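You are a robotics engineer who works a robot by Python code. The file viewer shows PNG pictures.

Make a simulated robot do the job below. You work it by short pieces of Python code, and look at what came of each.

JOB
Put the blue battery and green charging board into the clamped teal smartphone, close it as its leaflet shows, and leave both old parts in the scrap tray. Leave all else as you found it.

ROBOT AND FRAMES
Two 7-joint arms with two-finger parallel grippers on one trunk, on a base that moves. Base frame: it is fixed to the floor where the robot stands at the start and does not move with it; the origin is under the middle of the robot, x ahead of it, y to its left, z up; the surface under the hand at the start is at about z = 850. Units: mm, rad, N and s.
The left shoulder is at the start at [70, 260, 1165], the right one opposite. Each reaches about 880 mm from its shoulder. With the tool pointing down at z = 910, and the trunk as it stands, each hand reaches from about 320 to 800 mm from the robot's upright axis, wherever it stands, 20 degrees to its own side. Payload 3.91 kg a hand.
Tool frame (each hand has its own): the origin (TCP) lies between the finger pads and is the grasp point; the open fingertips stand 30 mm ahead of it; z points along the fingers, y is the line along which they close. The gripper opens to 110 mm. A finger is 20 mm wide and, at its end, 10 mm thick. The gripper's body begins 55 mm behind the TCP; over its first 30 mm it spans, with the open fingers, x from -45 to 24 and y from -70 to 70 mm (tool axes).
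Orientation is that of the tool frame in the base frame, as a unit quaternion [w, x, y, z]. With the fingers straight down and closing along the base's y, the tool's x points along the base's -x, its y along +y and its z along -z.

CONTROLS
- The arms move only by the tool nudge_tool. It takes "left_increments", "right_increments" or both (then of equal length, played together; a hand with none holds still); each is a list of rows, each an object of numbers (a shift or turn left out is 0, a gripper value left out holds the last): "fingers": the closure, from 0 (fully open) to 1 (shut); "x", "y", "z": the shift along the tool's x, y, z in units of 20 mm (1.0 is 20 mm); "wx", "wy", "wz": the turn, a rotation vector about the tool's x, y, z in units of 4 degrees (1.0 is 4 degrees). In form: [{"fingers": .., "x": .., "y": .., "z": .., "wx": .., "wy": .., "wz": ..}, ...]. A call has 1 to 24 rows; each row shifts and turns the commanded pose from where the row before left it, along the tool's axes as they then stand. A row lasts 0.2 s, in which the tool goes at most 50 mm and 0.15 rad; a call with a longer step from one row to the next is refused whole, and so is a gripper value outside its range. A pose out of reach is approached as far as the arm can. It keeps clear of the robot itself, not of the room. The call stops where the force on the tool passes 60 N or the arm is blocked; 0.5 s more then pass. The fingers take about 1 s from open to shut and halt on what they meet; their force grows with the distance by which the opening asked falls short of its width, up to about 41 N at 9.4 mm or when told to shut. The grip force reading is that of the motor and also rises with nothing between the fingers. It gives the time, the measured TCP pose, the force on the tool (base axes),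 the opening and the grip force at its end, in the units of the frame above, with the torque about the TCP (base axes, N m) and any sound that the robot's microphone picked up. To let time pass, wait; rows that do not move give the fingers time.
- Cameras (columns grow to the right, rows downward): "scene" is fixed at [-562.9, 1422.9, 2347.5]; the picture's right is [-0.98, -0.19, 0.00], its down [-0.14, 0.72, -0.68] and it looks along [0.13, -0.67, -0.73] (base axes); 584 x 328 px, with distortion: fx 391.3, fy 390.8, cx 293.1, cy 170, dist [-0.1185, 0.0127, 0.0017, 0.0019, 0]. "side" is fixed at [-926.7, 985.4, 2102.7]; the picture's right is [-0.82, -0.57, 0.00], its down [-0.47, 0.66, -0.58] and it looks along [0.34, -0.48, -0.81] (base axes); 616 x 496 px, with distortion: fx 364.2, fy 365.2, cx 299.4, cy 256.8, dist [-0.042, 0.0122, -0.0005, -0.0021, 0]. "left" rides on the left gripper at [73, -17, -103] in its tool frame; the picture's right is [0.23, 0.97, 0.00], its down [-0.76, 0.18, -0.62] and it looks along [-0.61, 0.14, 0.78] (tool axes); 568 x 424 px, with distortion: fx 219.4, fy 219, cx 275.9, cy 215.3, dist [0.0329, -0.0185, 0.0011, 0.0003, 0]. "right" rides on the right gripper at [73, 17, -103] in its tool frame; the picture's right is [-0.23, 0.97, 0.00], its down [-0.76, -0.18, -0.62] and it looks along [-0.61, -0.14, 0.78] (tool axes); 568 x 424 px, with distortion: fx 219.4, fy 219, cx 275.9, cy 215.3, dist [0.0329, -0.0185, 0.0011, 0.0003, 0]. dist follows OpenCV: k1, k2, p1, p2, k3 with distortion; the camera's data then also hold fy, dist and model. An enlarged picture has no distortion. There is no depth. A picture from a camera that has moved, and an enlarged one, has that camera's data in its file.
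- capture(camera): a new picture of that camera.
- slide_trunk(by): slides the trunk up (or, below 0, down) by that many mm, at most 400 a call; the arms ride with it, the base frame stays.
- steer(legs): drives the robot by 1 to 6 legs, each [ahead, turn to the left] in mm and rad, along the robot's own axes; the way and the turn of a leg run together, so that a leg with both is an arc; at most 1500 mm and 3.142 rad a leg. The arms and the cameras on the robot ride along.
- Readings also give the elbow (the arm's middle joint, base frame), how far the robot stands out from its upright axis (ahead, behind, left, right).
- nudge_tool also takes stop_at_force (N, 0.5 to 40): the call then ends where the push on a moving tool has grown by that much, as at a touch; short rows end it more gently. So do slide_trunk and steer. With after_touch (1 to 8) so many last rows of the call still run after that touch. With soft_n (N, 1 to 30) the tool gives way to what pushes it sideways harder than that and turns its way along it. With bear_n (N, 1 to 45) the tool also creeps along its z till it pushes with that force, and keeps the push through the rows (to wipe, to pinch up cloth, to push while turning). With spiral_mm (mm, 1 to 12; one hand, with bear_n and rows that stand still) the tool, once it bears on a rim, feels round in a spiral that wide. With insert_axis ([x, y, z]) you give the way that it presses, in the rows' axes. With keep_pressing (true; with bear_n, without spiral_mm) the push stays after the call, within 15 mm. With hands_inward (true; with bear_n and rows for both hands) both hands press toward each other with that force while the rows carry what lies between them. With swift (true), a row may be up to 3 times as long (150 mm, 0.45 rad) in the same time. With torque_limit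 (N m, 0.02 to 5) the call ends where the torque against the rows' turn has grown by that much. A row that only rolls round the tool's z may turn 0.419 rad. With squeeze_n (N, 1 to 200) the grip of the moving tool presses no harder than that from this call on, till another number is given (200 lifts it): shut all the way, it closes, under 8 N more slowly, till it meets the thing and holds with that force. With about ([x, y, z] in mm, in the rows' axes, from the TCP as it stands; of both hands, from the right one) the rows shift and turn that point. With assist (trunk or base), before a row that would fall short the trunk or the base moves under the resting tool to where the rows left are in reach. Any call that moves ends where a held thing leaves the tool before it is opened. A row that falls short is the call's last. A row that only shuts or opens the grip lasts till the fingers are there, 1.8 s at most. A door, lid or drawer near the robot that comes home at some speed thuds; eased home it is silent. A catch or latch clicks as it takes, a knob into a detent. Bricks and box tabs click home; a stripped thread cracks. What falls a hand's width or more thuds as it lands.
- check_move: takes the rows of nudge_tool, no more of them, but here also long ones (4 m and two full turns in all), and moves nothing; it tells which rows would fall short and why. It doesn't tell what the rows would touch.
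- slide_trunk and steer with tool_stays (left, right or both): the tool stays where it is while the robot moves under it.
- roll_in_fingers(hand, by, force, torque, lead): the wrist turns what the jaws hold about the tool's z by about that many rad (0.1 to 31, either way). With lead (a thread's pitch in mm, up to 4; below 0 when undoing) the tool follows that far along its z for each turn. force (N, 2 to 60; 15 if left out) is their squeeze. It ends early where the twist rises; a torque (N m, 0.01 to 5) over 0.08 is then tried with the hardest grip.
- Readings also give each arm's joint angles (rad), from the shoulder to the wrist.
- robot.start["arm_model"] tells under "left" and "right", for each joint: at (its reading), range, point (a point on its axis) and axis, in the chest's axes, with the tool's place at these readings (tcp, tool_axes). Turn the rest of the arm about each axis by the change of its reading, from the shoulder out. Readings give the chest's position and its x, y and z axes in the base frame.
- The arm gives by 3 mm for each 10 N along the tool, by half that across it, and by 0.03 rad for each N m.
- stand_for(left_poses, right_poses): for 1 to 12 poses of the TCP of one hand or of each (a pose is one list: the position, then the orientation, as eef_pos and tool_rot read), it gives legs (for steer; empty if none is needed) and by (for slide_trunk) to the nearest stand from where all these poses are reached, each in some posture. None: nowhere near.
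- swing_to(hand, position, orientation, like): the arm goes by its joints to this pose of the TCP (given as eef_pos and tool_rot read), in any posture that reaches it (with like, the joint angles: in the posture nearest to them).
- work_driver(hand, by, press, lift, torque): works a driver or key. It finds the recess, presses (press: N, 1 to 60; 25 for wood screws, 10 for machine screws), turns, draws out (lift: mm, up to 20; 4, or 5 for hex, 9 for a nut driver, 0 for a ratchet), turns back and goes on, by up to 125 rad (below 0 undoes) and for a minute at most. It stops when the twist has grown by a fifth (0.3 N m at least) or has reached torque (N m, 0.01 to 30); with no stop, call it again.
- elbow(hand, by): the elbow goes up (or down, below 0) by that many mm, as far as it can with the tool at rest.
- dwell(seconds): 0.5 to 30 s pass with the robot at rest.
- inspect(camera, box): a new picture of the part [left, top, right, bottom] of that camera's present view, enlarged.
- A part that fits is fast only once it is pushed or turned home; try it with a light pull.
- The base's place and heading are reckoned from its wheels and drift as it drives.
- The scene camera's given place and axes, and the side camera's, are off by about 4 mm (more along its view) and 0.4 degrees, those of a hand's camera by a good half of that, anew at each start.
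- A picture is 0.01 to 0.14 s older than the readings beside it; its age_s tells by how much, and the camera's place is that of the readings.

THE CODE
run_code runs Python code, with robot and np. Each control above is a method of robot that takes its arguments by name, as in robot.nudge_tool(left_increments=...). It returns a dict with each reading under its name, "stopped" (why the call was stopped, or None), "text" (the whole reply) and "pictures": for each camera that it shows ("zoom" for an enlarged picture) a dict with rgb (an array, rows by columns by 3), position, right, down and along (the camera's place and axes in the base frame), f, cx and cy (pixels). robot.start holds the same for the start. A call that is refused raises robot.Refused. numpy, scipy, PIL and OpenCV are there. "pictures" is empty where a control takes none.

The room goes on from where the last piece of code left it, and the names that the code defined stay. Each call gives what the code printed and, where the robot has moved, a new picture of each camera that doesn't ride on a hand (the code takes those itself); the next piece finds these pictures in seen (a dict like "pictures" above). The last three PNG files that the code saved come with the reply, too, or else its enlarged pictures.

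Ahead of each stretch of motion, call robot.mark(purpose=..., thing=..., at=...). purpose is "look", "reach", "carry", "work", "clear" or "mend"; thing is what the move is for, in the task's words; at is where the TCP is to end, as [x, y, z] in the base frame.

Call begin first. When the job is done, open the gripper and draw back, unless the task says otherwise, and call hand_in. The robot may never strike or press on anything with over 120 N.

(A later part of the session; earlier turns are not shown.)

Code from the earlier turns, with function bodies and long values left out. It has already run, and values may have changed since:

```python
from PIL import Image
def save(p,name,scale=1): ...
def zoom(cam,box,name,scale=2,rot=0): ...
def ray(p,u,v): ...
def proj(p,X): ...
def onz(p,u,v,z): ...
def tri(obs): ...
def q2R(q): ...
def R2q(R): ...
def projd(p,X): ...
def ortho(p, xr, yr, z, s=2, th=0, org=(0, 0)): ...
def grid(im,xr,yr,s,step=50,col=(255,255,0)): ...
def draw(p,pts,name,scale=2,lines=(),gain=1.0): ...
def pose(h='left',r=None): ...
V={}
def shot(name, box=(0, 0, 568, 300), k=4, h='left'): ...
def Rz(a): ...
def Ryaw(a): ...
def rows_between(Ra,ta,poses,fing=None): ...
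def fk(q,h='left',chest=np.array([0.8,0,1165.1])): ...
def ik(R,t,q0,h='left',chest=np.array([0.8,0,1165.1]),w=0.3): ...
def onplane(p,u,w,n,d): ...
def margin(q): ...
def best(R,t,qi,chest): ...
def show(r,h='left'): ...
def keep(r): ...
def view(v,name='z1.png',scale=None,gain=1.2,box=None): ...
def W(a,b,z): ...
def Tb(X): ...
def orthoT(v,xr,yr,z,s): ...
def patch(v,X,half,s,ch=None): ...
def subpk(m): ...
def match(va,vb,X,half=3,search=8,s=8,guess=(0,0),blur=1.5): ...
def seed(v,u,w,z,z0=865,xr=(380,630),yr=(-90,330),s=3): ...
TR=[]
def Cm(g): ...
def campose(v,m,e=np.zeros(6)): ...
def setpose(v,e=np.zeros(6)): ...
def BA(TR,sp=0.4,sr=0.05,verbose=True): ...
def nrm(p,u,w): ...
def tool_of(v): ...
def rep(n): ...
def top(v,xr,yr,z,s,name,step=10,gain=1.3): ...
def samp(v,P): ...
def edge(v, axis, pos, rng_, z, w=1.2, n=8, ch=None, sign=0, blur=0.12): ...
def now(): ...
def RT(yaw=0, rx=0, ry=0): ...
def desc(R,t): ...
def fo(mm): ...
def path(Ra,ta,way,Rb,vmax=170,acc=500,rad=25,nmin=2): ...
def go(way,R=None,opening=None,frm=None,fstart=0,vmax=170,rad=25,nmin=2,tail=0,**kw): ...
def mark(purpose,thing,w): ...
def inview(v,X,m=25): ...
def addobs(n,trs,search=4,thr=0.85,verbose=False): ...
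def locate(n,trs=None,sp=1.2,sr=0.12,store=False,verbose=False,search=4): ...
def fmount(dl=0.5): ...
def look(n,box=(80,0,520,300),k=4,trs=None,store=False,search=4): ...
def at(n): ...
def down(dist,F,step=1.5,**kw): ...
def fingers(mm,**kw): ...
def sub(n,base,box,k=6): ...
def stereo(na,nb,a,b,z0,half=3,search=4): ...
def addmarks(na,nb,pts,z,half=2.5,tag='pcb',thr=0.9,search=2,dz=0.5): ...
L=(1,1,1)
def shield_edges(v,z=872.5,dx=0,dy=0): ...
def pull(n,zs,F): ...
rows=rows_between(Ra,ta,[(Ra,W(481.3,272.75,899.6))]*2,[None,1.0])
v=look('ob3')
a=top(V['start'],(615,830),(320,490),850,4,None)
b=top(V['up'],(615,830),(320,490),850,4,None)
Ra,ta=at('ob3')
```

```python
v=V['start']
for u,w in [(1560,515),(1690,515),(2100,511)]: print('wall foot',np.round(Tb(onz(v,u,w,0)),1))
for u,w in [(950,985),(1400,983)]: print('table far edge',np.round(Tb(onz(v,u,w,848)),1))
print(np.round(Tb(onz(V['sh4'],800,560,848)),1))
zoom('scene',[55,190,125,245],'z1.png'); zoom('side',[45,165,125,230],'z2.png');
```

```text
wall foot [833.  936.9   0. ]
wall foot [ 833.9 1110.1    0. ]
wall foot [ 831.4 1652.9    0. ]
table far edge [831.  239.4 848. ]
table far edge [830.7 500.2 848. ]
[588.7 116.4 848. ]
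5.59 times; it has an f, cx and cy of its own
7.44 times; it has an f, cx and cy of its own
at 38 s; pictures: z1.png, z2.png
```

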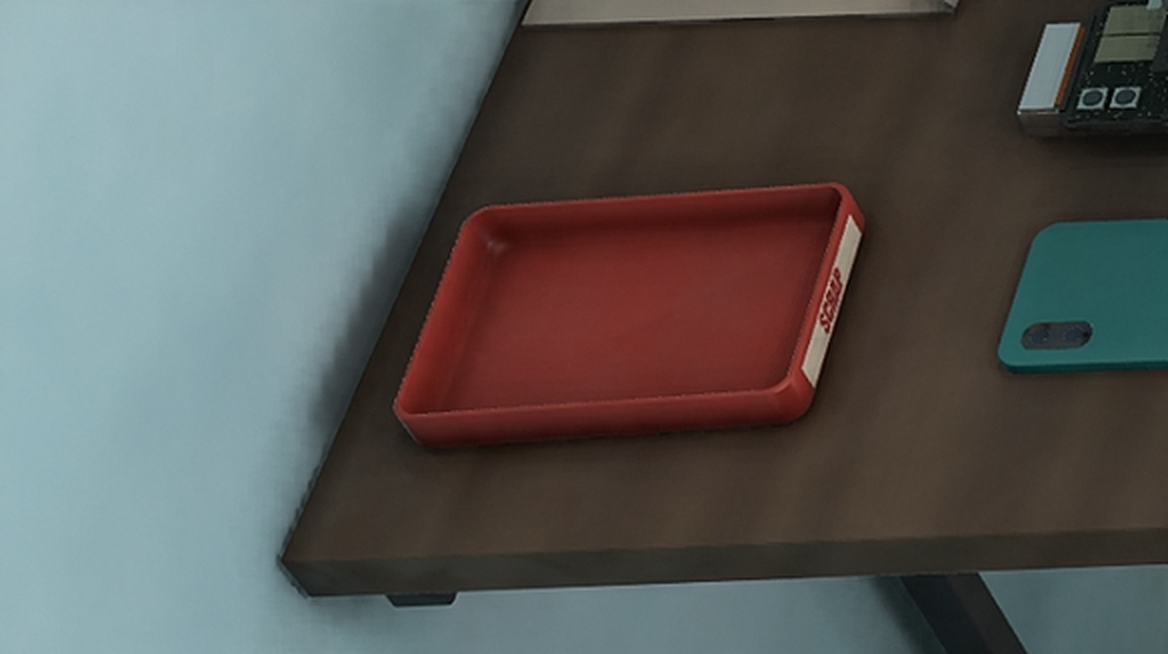

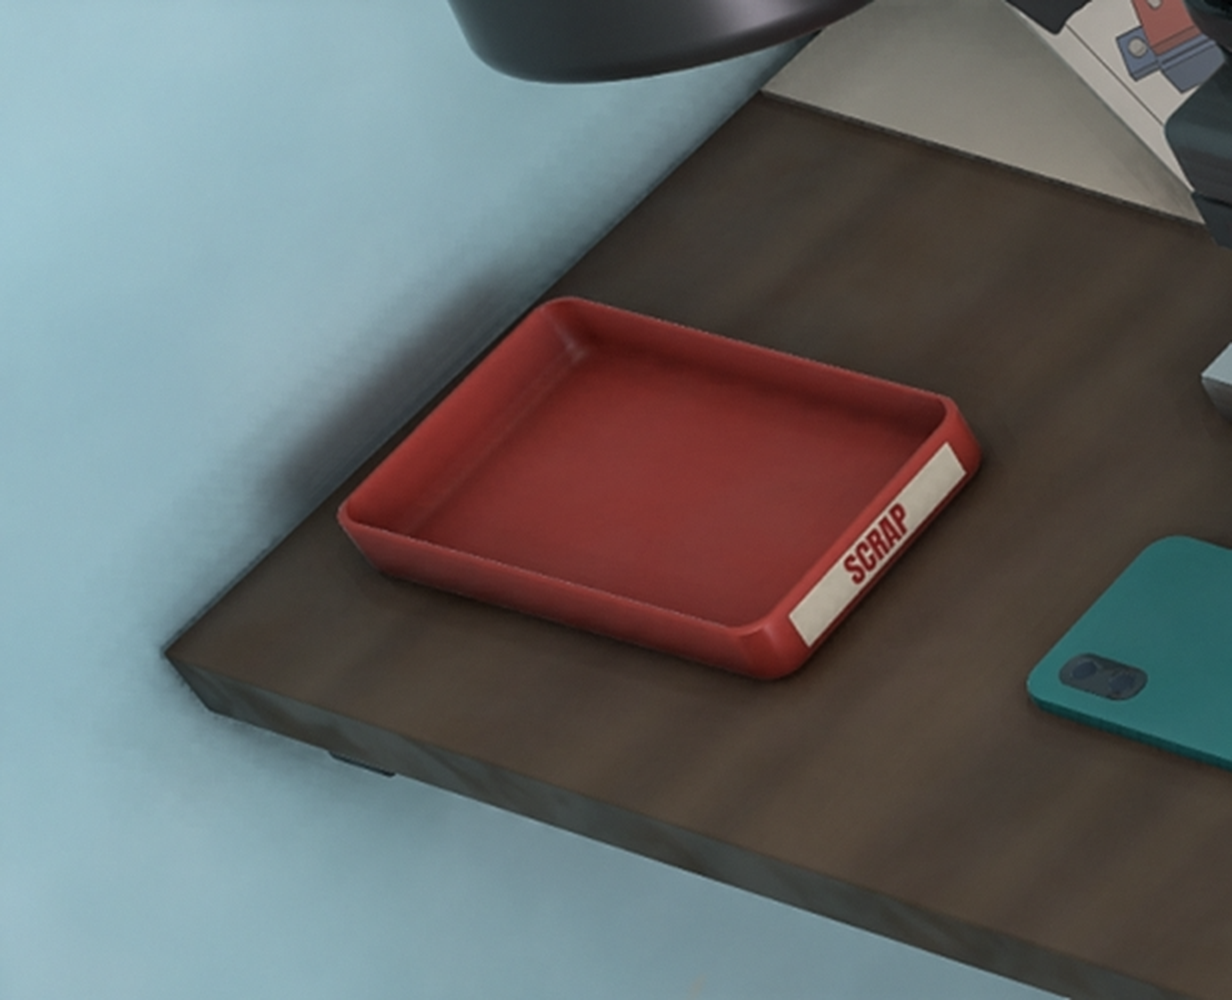

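```python
mark('carry','old battery',(712,394.7,881))
r=go([(600,345,935),(712,394.7,925),(712,394.7,886)],RT(0.3),frm=at('ob3'),vmax=190,rad=30)
r=down(9,2.0)
v=shot('tr0',box=(80,0,500,300),k=3); setpose(v); view(v,scale=1)
zoom('scene',[45,130,165,240],'z2.png');
```

```text
t 40.7 pos [601.4 548.5 888.2] tab [712.14 394.19] rot [ 0.35 -0.07  0.15] F [0.3, 0.5, -1.3] M [0.0, 0.0, 0.01] open 57.3 grip 23.1 stop None
    left joints allow a turn about the tool's z of : [2.094, -4.712]
   rows 13 now [711.15 394.53 885.65] [ 0.16 -0.16  0.2 ]
t 42.2 pos [601.5 549.3 885.1] tab [712.42 394.95] rot [ 0.24 -0.09  0.15] F [-0.6, 1.0, -1.5] M [-0.03, -0.02, 0.02] open 57.3 grip 22.7 stop stopped in row 5 (left hand): the force on the tool changed by as much as was asked; the commanded pose now lies on the row's line, as far along as the tool got
    left joints allow a turn about the tool's z of : [2.094, -4.712]
   now [711.08 394.85 881.62] [ 0.17 -0.19  0.24]
2.81 times; it has an f, cx and cy of its own
at 42 s; pictures: scene, side, z1.png, z2.png
```

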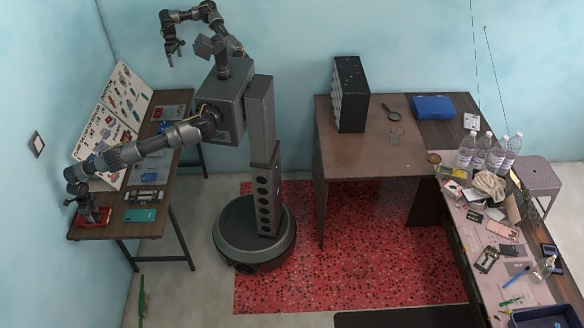

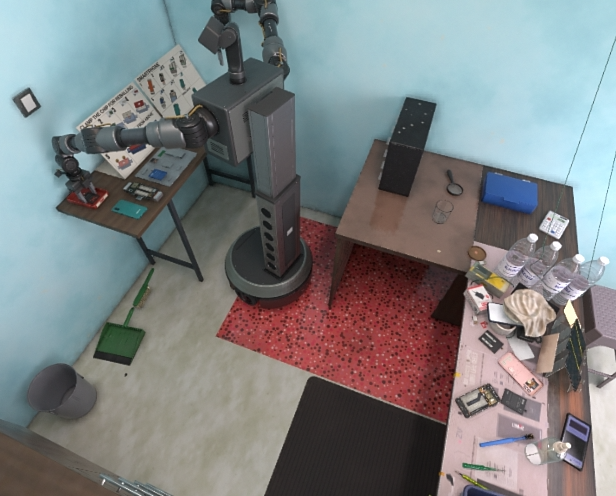

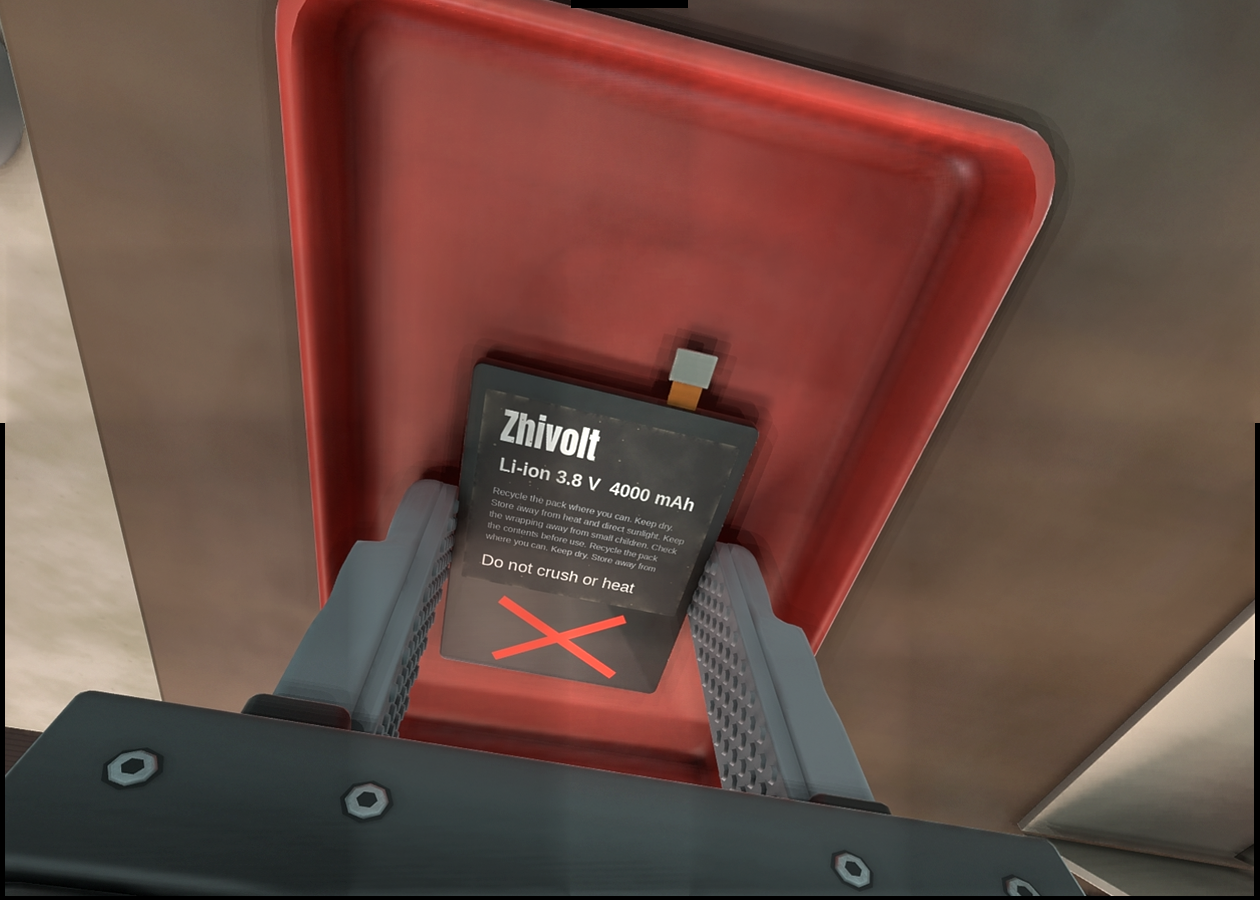

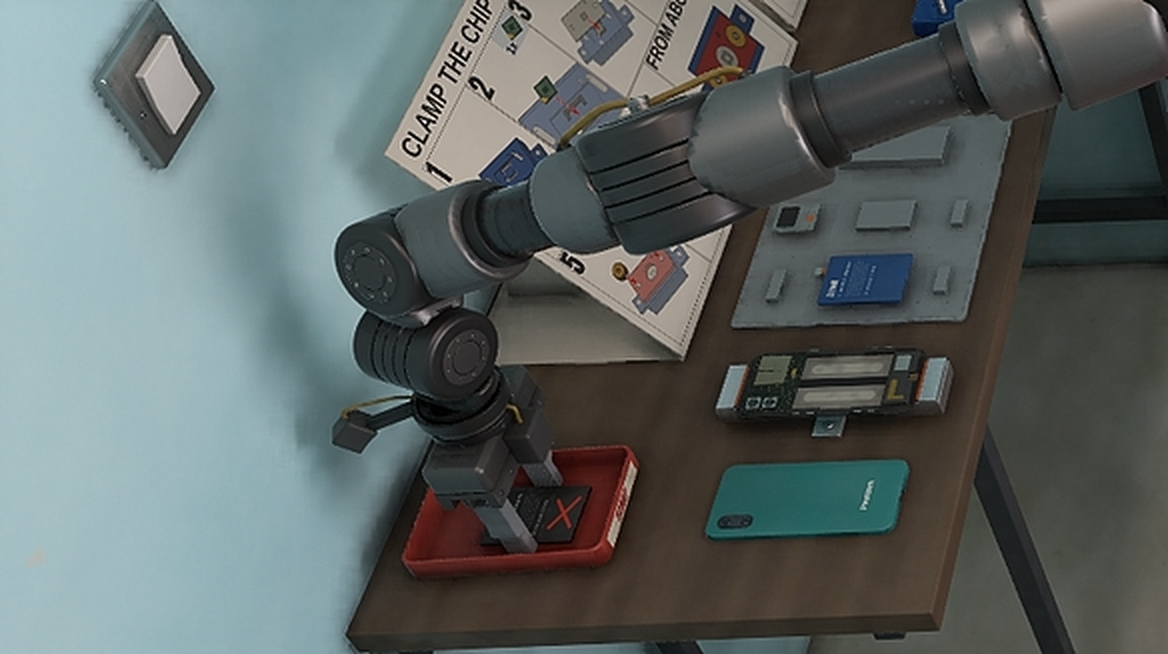

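```python
mark('clear','old battery',(711,394.8,925))
fingers(64)
mark('reach','speaker module',(430.5,272.5,918))
r=go([(711,394.8,936),(430.5,272.5,940),(430.5,272.5,918)],RT(0.28),opening=65,vmax=220,rad=25)
v=look('sp0',box=(60,0,568,300)); view(v,scale=0.68)
v=sub('sp0z','sp0',(205,40,375,260)); view(v,'z2.png',scale=1.3,gain=1.7,box=(0,500,900,1300))
```

```text
t 42.8 pos [600.6 548.6 884.2] tab [711.39 394.48] rot [ 0.24 -0.09  0.15] F [-0.1, -0.3, 0.3] M [0.0, -0.01, 0.02] open 64.0 grip 0.1 stop None
    left joints allow a turn about the tool's z of : [2.094, -4.712]
t 45.9 pos [359.  365.5 921.2] tab [433.93 272.35] rot [0.1  0.13 0.74] F [0.8, -0.2, -0.2] M [-0.01, -0.01, -0.02] open 64.7 grip 0.1 stop None
    left joints allow a turn about the tool's z of : [2.793, -3.142]
   rows 14 now [432.62 271.79 919.84] [0.07 0.04 0.72]
sp0 n 18 rms 0.06 e [ 0.87  0.97 -0.7 ] [ 0.05 -0.02 -0.05] sd [0.09 0.05 0.09 0.02 0.03 0.01]
sp0 true tcp [433.51 272.91 919.1 ] true-read [-0.42  0.56 -2.1 ] rot [0.12 0.02 0.67]
at 46 s; pictures: scene, side, z1.png, z2.png
```

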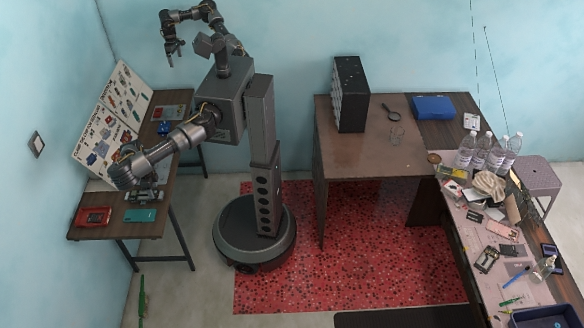

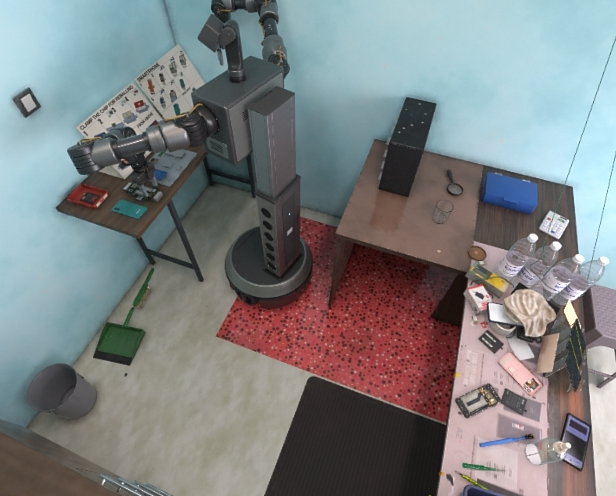

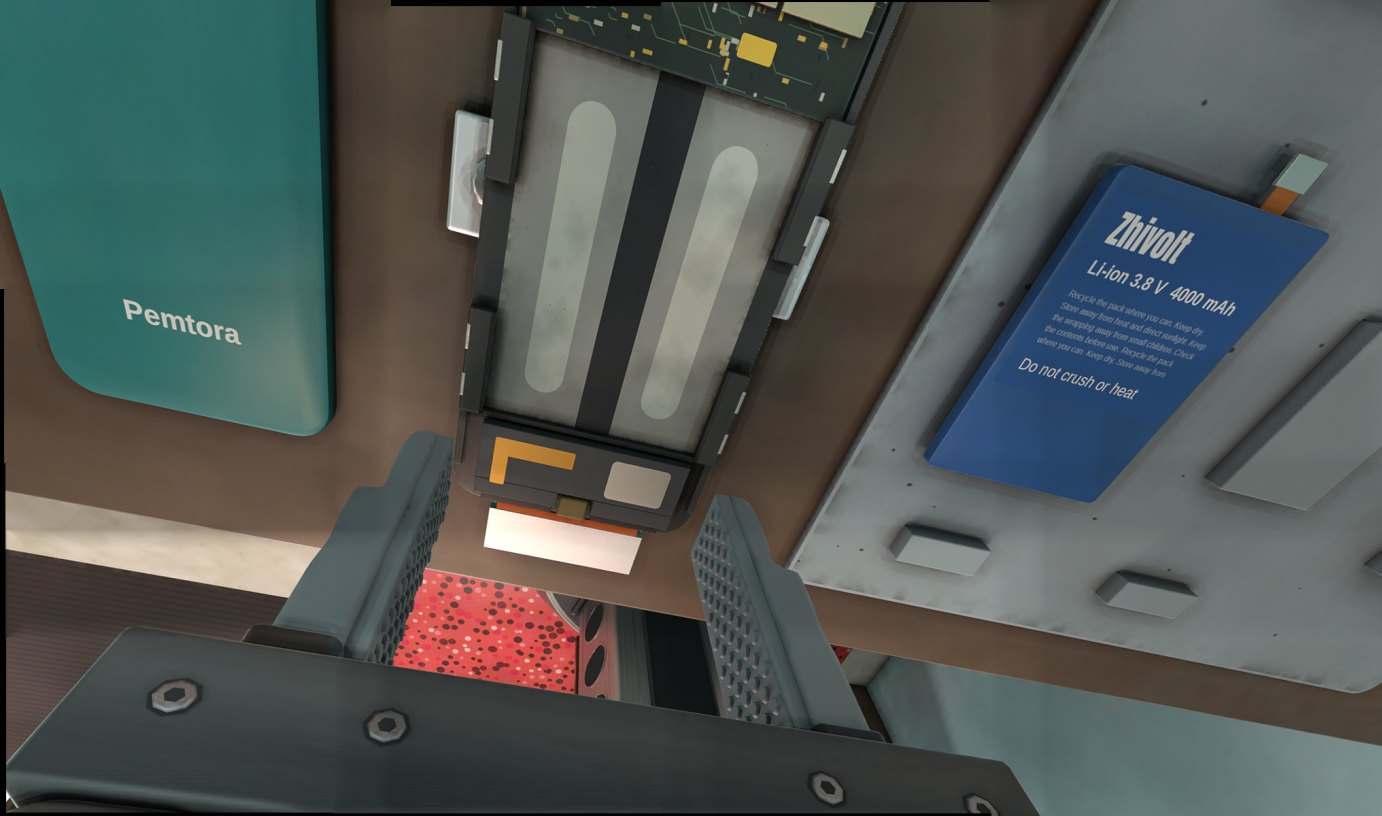

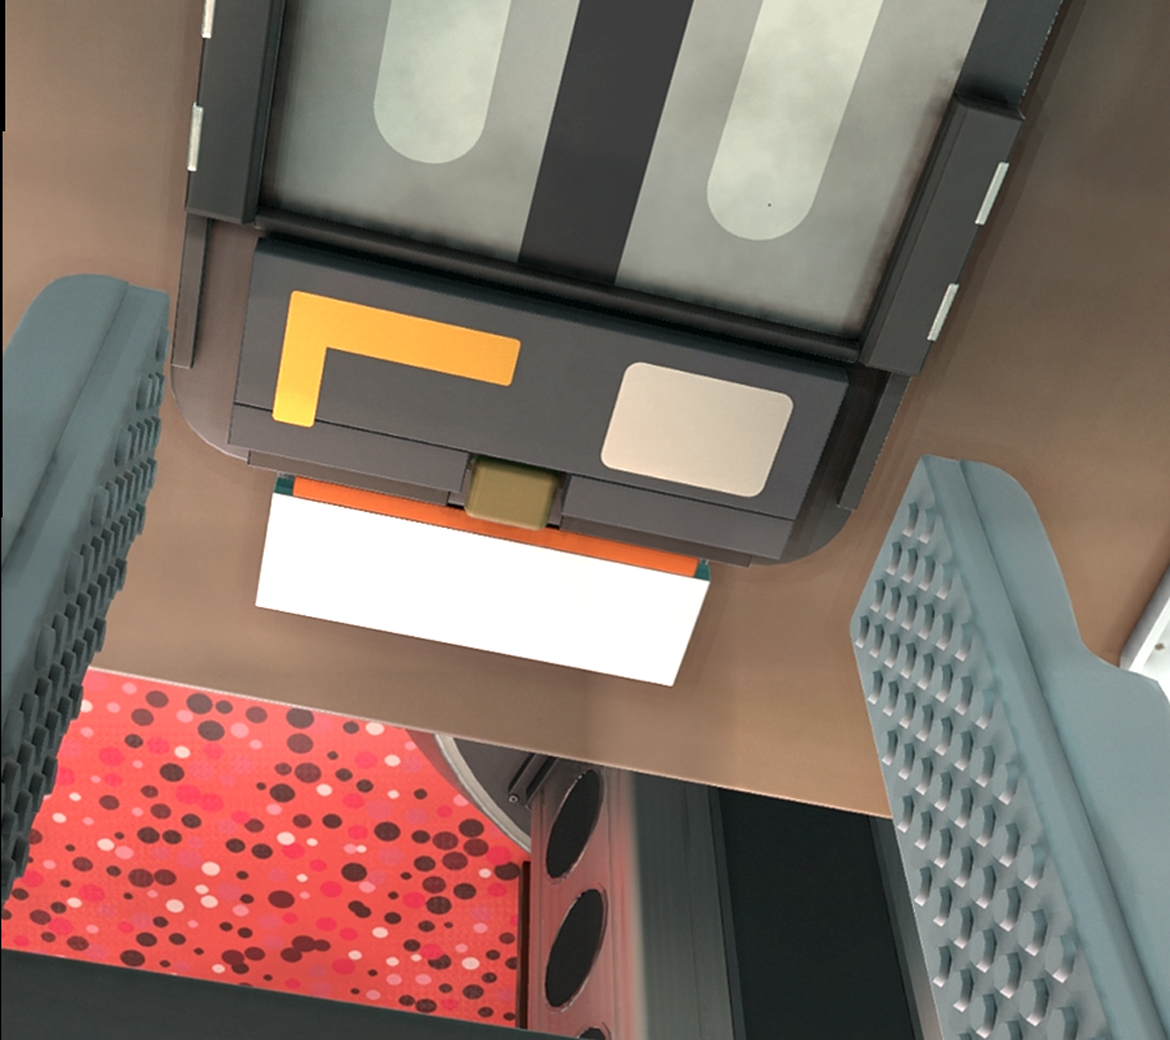

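```python
for nm,a,b,z,h in [('L corner',436,296,872.6,2.5),('L end',435,276,872.6,3),('pad',437,264,872.6,2.5),('pad2',427,249,872.6,2.5),('usb',419,269,872,2),('rim end L',428.5,306.5,870,2),('rim end R',429,239.5,870,2),('wall end',444,240,872,2.5)]:
    for nb in ('ob0z','ob2z'):
        s=stereo('sp0z',nb,a,b,z,half=h,search=2.5)
        print(nm,nb,None if s is None else (np.round(Tb(s[0]),2),round(s[1],2),s[2]))
v=V['sp0z']
top(v,(408,456),(230,315),872.6,14,'z1.png',step=5,gain=2.0)
top(V['ob2z'],(408,456),(230,315),872.6,14,'z2.png',step=5,gain=2.0)
zoom('side',[138,183,166,205],'z3.png');
```

```text
L corner ob0z (array([436.1, 296. , 872.8]), 0.99, 0.0)
L corner ob2z (array([436.05, 296.  , 872.71]), 1.0, 0.0)
L end ob0z (array([435.11, 276.03, 872.81]), 1.0, 0.1)
L end ob2z (array([435.04, 276.02, 872.68]), 1.0, 0.1)
pad ob0z (array([437.06, 264.03, 872.72]), 1.0, 0.1)
pad ob2z (array([437.03, 264.02, 872.66]), 1.0, 0.1)
pad2 ob0z (array([427.04, 249.01, 872.67]), 1.0, 0.1)
pad2 ob2z (array([427.  , 248.99, 872.6 ]), 1.0, 0.0)
usb ob0z (array([416.67, 268.58, 868.16]), 0.94, 0.8)
usb ob2z (array([416.57, 268.54, 868.01]), 0.9, 0.7)
rim end L ob0z (array([428.01, 306.62, 869.09]), 0.95, 0.2)
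rim end L ob2z (array([427.9 , 306.57, 868.89]), 0.35, 0.4)
rim end R ob0z (array([428.41, 239.13, 868.9 ]), 0.99, 0.0)
rim end R ob2z (array([428.8 , 239.39, 869.63]), 0.98, 0.1)
wall end ob0z (array([443.85, 239.87, 871.67]), 0.95, 0.2)
wall end ob2z (array([443.84, 239.92, 871.64]), 0.94, 0.3)
14.75 times; it has an f, cx and cy of its own
at 46 s; pictures: z1.png, z2.png, z3.png
```

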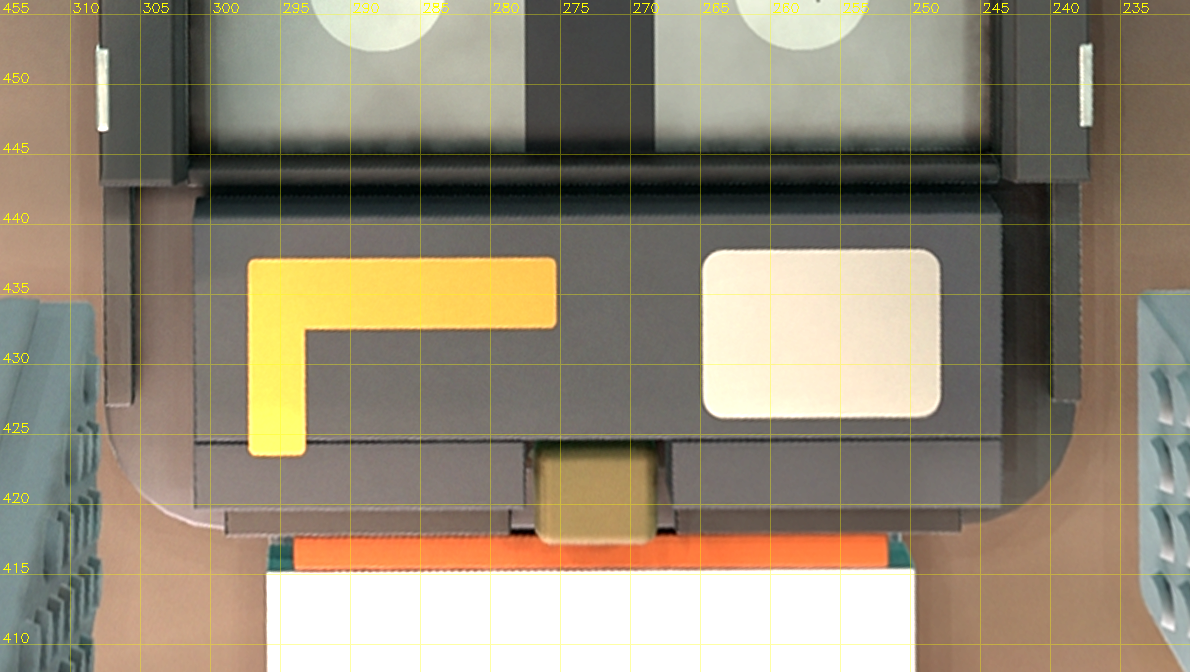

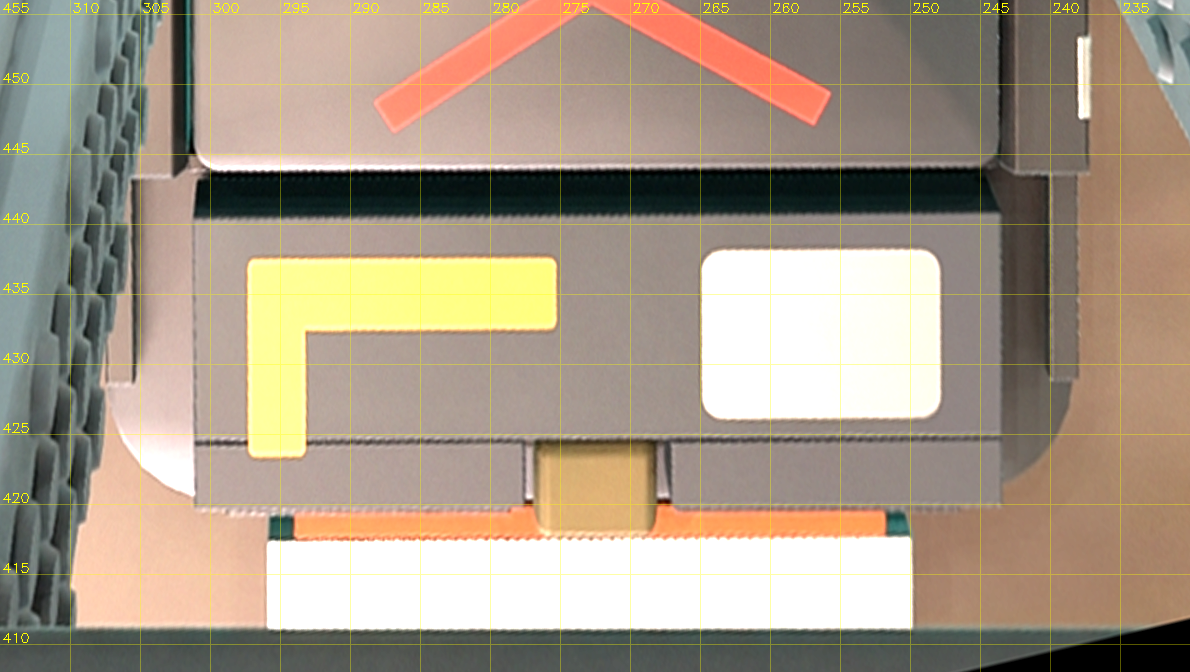

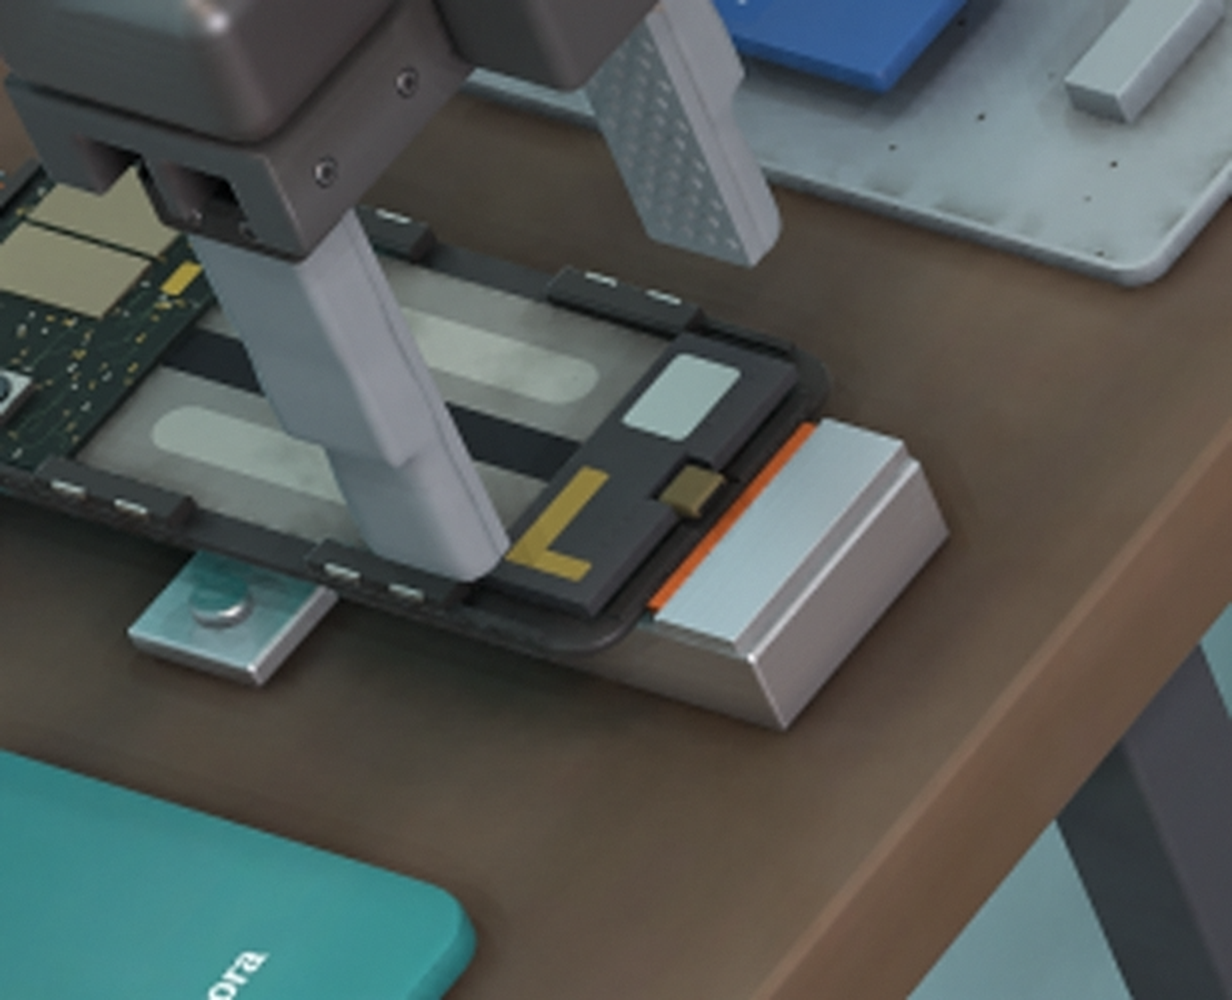

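```python
def spk_edges(v,z=872.65,dx=0,dy=0):
    o=dict(Lleft=edge(v,'y',297.3+dy,(425+dx,436+dx),z,ch=L),Lfar=edge(v,'x',437.5+dx,(277+dy,296+dy),z,ch=L),padR=edge(v,'y',247.9+dy,(428+dx,436.5+dx),z,ch=L),padfar=edge(v,'x',438.2+dx,(250+dy,263+dy),z,ch=L),padnear=edge(v,'x',426.2+dx,(250+dy,263+dy),z,ch=L)); print(o); return o
spk_edges(V['sp0z'])
mark('reach','speaker module',(430.2,272.35,900))
r=go([(430.0,272.35,902.5)],RT(0.45,0.05,0.02),frm=at('sp0'),nmin=3)
r=down(5,2.0,step=1.0)
v=look('sp1',box=(100,0,568,280)); view(v,scale=0.7)
```

```text
{'Lleft': (297.27, 0.28, 0.01), 'Lfar': (437.59, 0.23, 0.01), 'padR': (247.88, 0.29, 0.01), 'padfar': (438.23, 0.21, 0.01), 'padnear': (426.23, 0.3, 0.01)}
t 46.9 pos [355.6 362.9 904.2] tab [430.02 270.61] rot [ 0.24 -0.09  0.15] F [0.0, -0.1, -0.5] M [0.03, -0.01, 0.0] open 64.7 grip 0.0 stop None
    left joints allow a turn about the tool's z of : [2.793, -3.142]
   rows 3 now [428.03 270.33 902.05] [ 0.03 -0.2   0.13]
t 48.3 pos [355.3 363.  901.7] tab [429.75 270.78] rot [ 0.13 -0.1   0.27] F [1.2, 1.5, 0.6] M [0.0, -0.04, 0.02] open 64.6 grip 0.0 stop stopped in row 4 (left hand): the force on the tool changed by as much as was asked; the commanded pose now lies on the row's line, as far along as the tool got
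    left joints allow a turn about the tool's z of : [2.793, -3.142]
   now [430.33 270.07 899.76] [-0.05 -0.13  0.1 ]
sp1 n 16 rms 0.09 e [-0.53  1.32  0.16] [0.11 0.06 0.08] sd [0.09 0.05 0.08 0.02 0.03 0.01]
sp1 true tcp [429.7  271.48 899.97] true-read [-0.05  0.7  -1.73] rot [ 0.06 -0.07  0.17]
at 48 s; pictures: scene, side, z1.png
```

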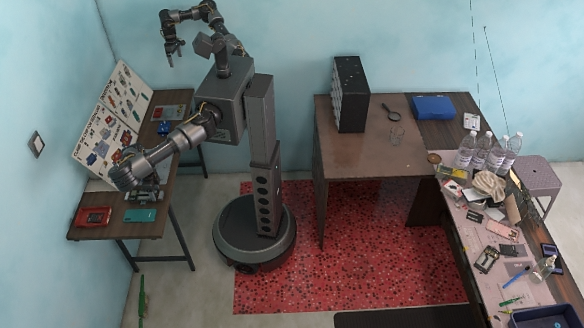

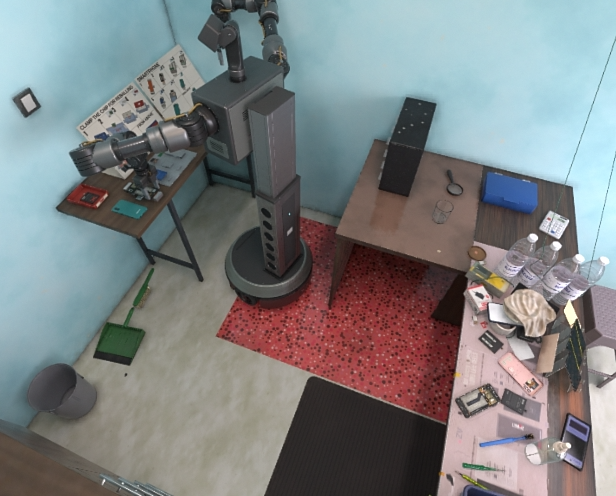

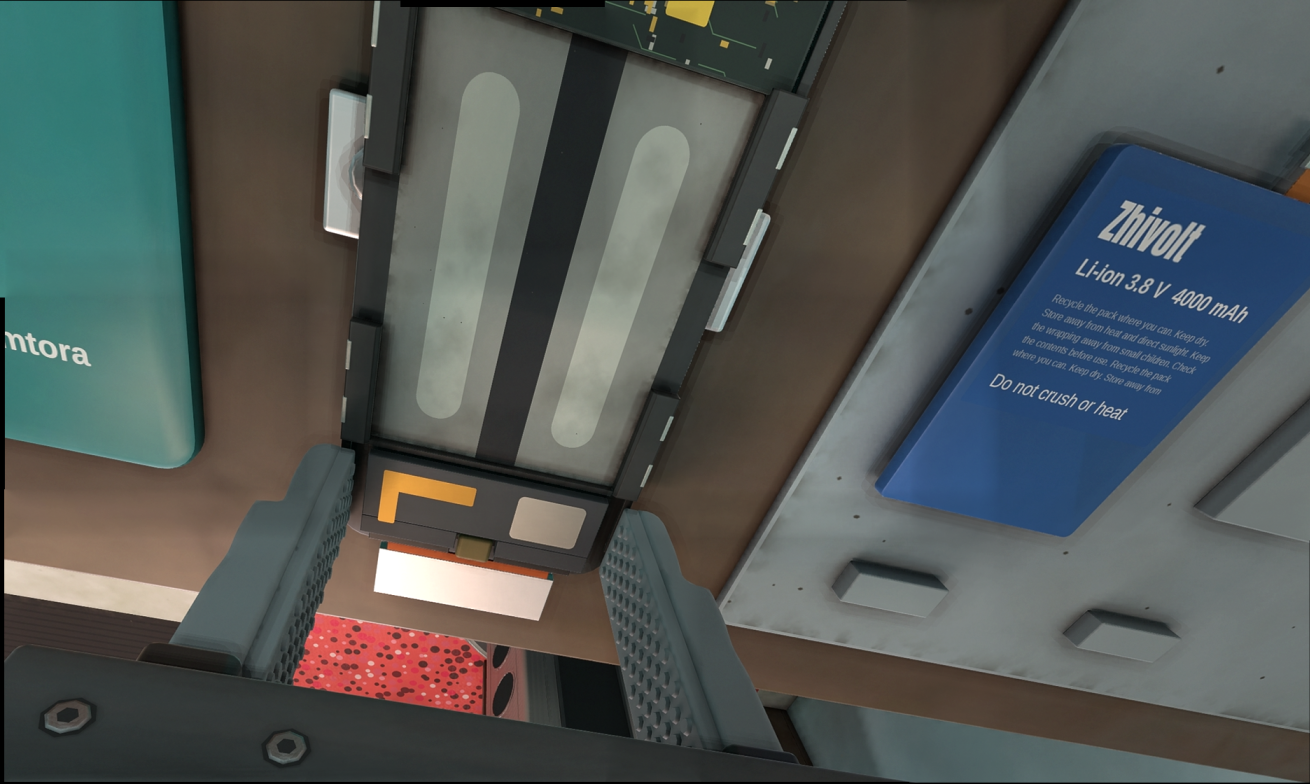

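```python
Ra,ta=at('sp1')
rows=rows_between(Ra,ta,[(Ra,W(430.1,272.3,900.1))]*2,[None,1.0])
r=keep(robot.nudge_tool(left_increments=rows,squeeze_n=25))
v=look('sp2',box=(100,0,568,280)); v=sub('sp2z','sp2',(205,120,345,250)); spk_edges(v)
mark('work','speaker module',(430.2,272.35,918))
r=pull('sp2',[1,3,5.5,8,11,14,17,19],25)
v=look('sp3',box=(100,0,568,280)); v=sub('sp3z','sp3',(205,100,345,250)); view(v,scale=1.3,gain=1.7)
zoom('side',[138,183,166,205],'z3.png');
```

```text
t 49.3 pos [355.8 364.  901.7] tab [430.47 271.63] rot [ 0.13 -0.1   0.27] F [-0.1, -0.1, 0.8] M [-0.03, 0.01, -0.02] open 57.3 grip 24.6 stop None
    left joints allow a turn about the tool's z of : [2.793, -3.142]
sp2 n 16 rms 0.09 e [0.41 0.35 1.35] [ 0.04  0.05 -0.03] sd [0.09 0.05 0.08 0.02 0.03 0.01]
sp2 true tcp [429.86 272.32 900.  ] true-read [-0.61  0.69 -1.7 ] rot [ 0.02 -0.05  0.22]
{'Lleft': (297.31, 0.22, 0.01), 'Lfar': (437.62, 0.32, 0.01), 'padR': (247.93, 0.27, 0.01), 'padfar': (438.27, 0.29, 0.01), 'padnear': (426.26, 0.3, 0.01)}
t 51.3 pos [357.1 365.  921.3] tab [431.97 272.31] rot [0.11 0.01 0.27] F [0.3, -1.0, -0.1] M [0.02, 0.03, 0.04] open 57.3 grip 23.9 stop None
    left joints allow a turn about the tool's z of : [2.793, -3.142]
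    heard : pop
sp3 n 18 rms 0.09 e [ 1.   -0.42  1.11] [ 0.06  0.11 -0.02] sd [0.09 0.05 0.09 0.02 0.03 0.01]
sp3 true tcp [430.34 272.26 918.98] true-read [-1.62 -0.05 -2.32] rot [ 0.04 -0.03  0.18]
14.75 times; it has an f, cx and cy of its own
at 51 s; pictures: scene, side, z1.png, z3.png
```

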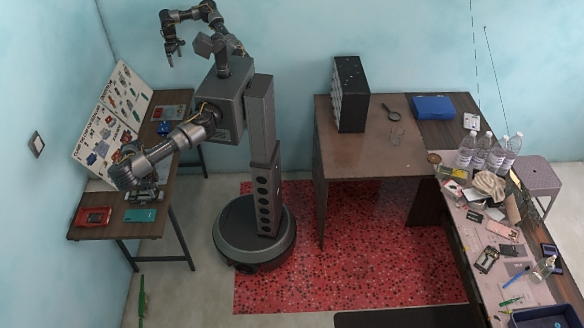

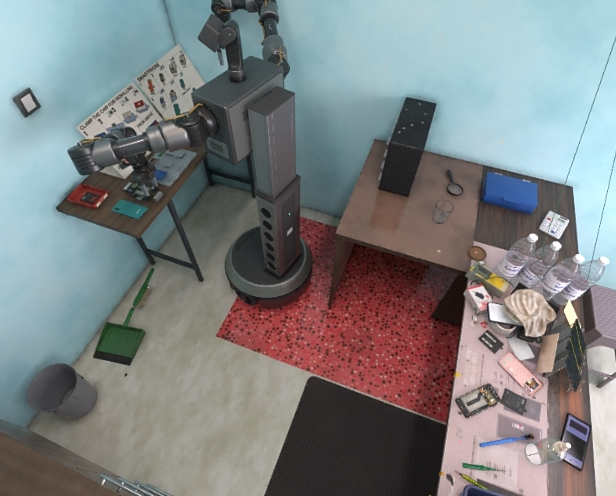

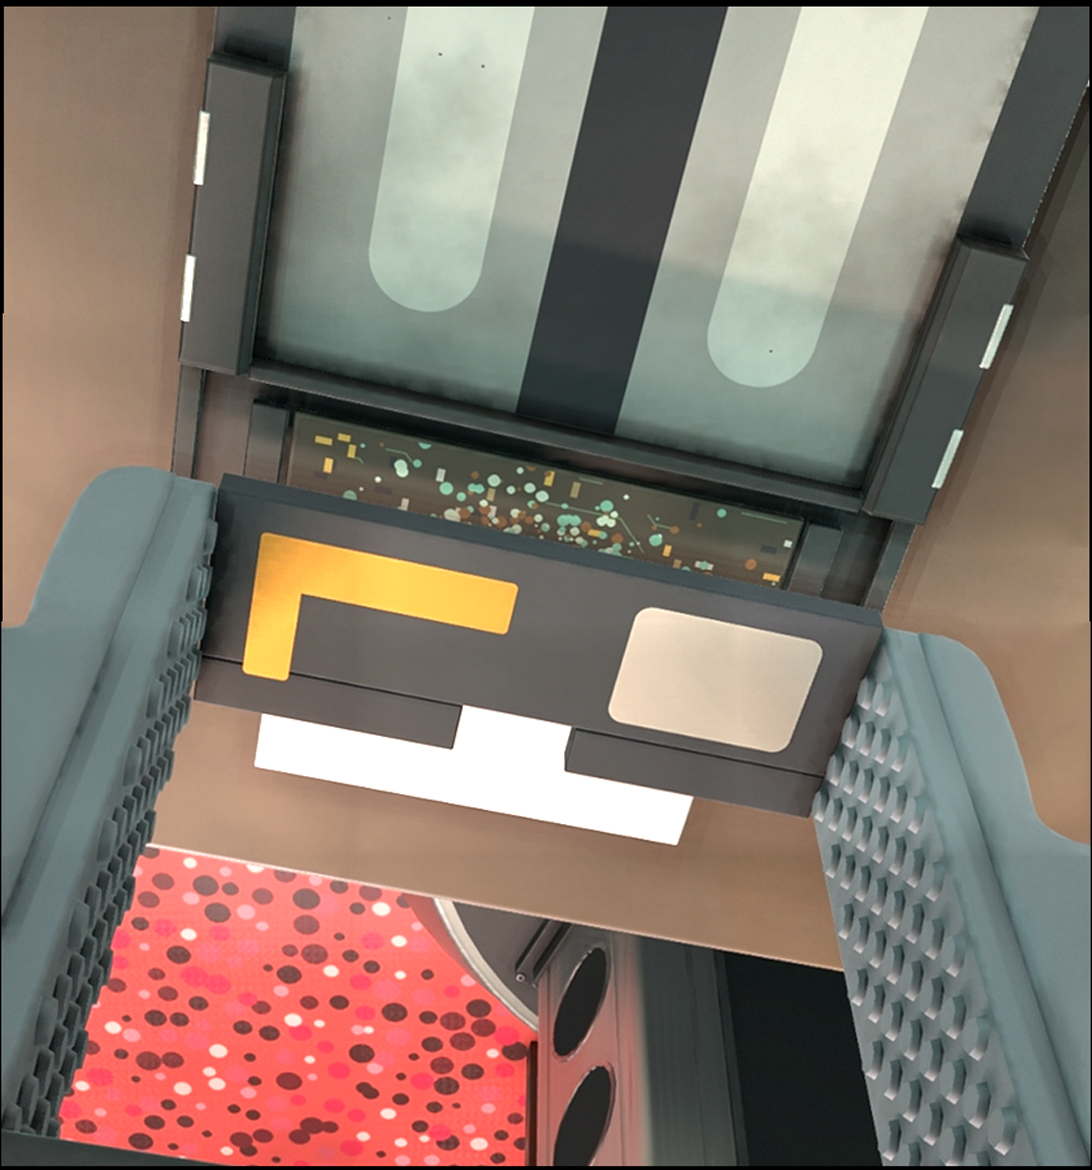

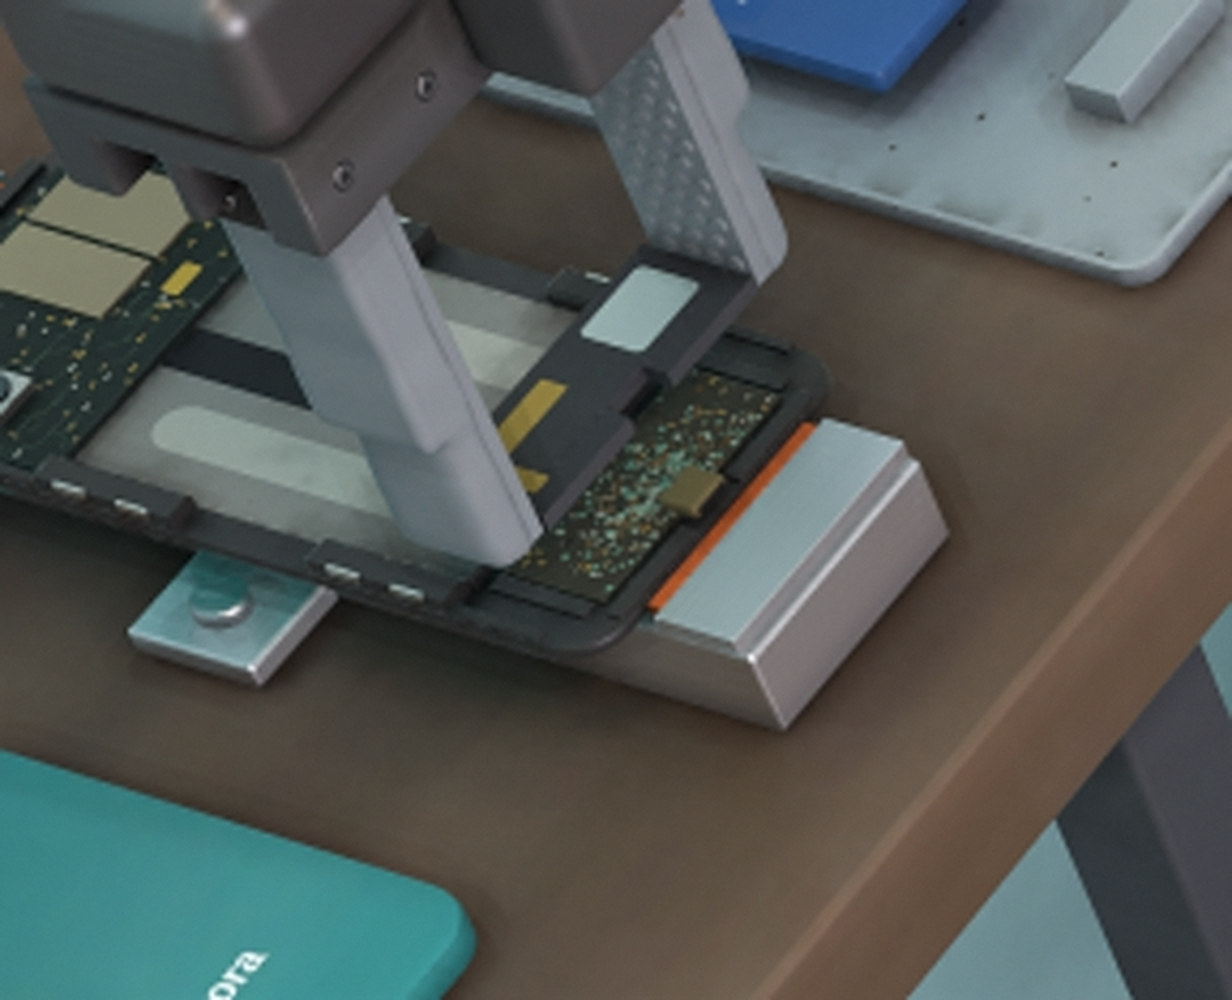

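```python
mark('carry','speaker module',(424.6,145.3,889.5))
r=go([(427,200,922),(424.6,145.3,915),(424.6,145.3,894)],RT(0.25),frm=at('sp3'),vmax=160)
r=down(8,2.0)
v=look('sp4',box=(0,0,480,280)); view(v,scale=0.7)
```

```text
t 53.2 pos [380.4 238.9 896.4] tab [425.41 144.24] rot [0.11 0.01 0.27] F [0.4, -0.8, 0.6] M [-0.03, -0.02, -0.03] open 57.3 grip 23.7 stop None
    left joints allow a turn about the tool's z of : [3.142, -2.793]
   rows 8 now [423.16 145.45 893.31] [-0.13  0.05  0.24]
t 55.1 pos [380.4 239.4 890.3] tab [425.52 144.73] rot [ 0.13 -0.1   0.27] F [-0.8, -0.2, -0.3] M [0.01, -0.01, 0.04] open 57.3 grip 23.8 stop stopped in row 6 (left hand): the force on the tool changed by as much as was asked; the commanded pose now lies on the row's line, as far along as the tool got
    left joints allow a turn about the tool's z of : [3.142, -2.793]
   now [423.61 145.79 888.63] [-0.08 -0.08  0.33]
sp4 n 13 rms 0.11 e [0.09 0.09 0.51] [ 0.11  0.02 -0.1 ] sd [0.1  0.05 0.06 0.02 0.04 0.01]
sp4 true tcp [423.63 146.23 889.14] true-read [-1.89  1.5  -1.16] rot [ 0.03 -0.06  0.22]
at 55 s; pictures: scene, side, z1.png
```

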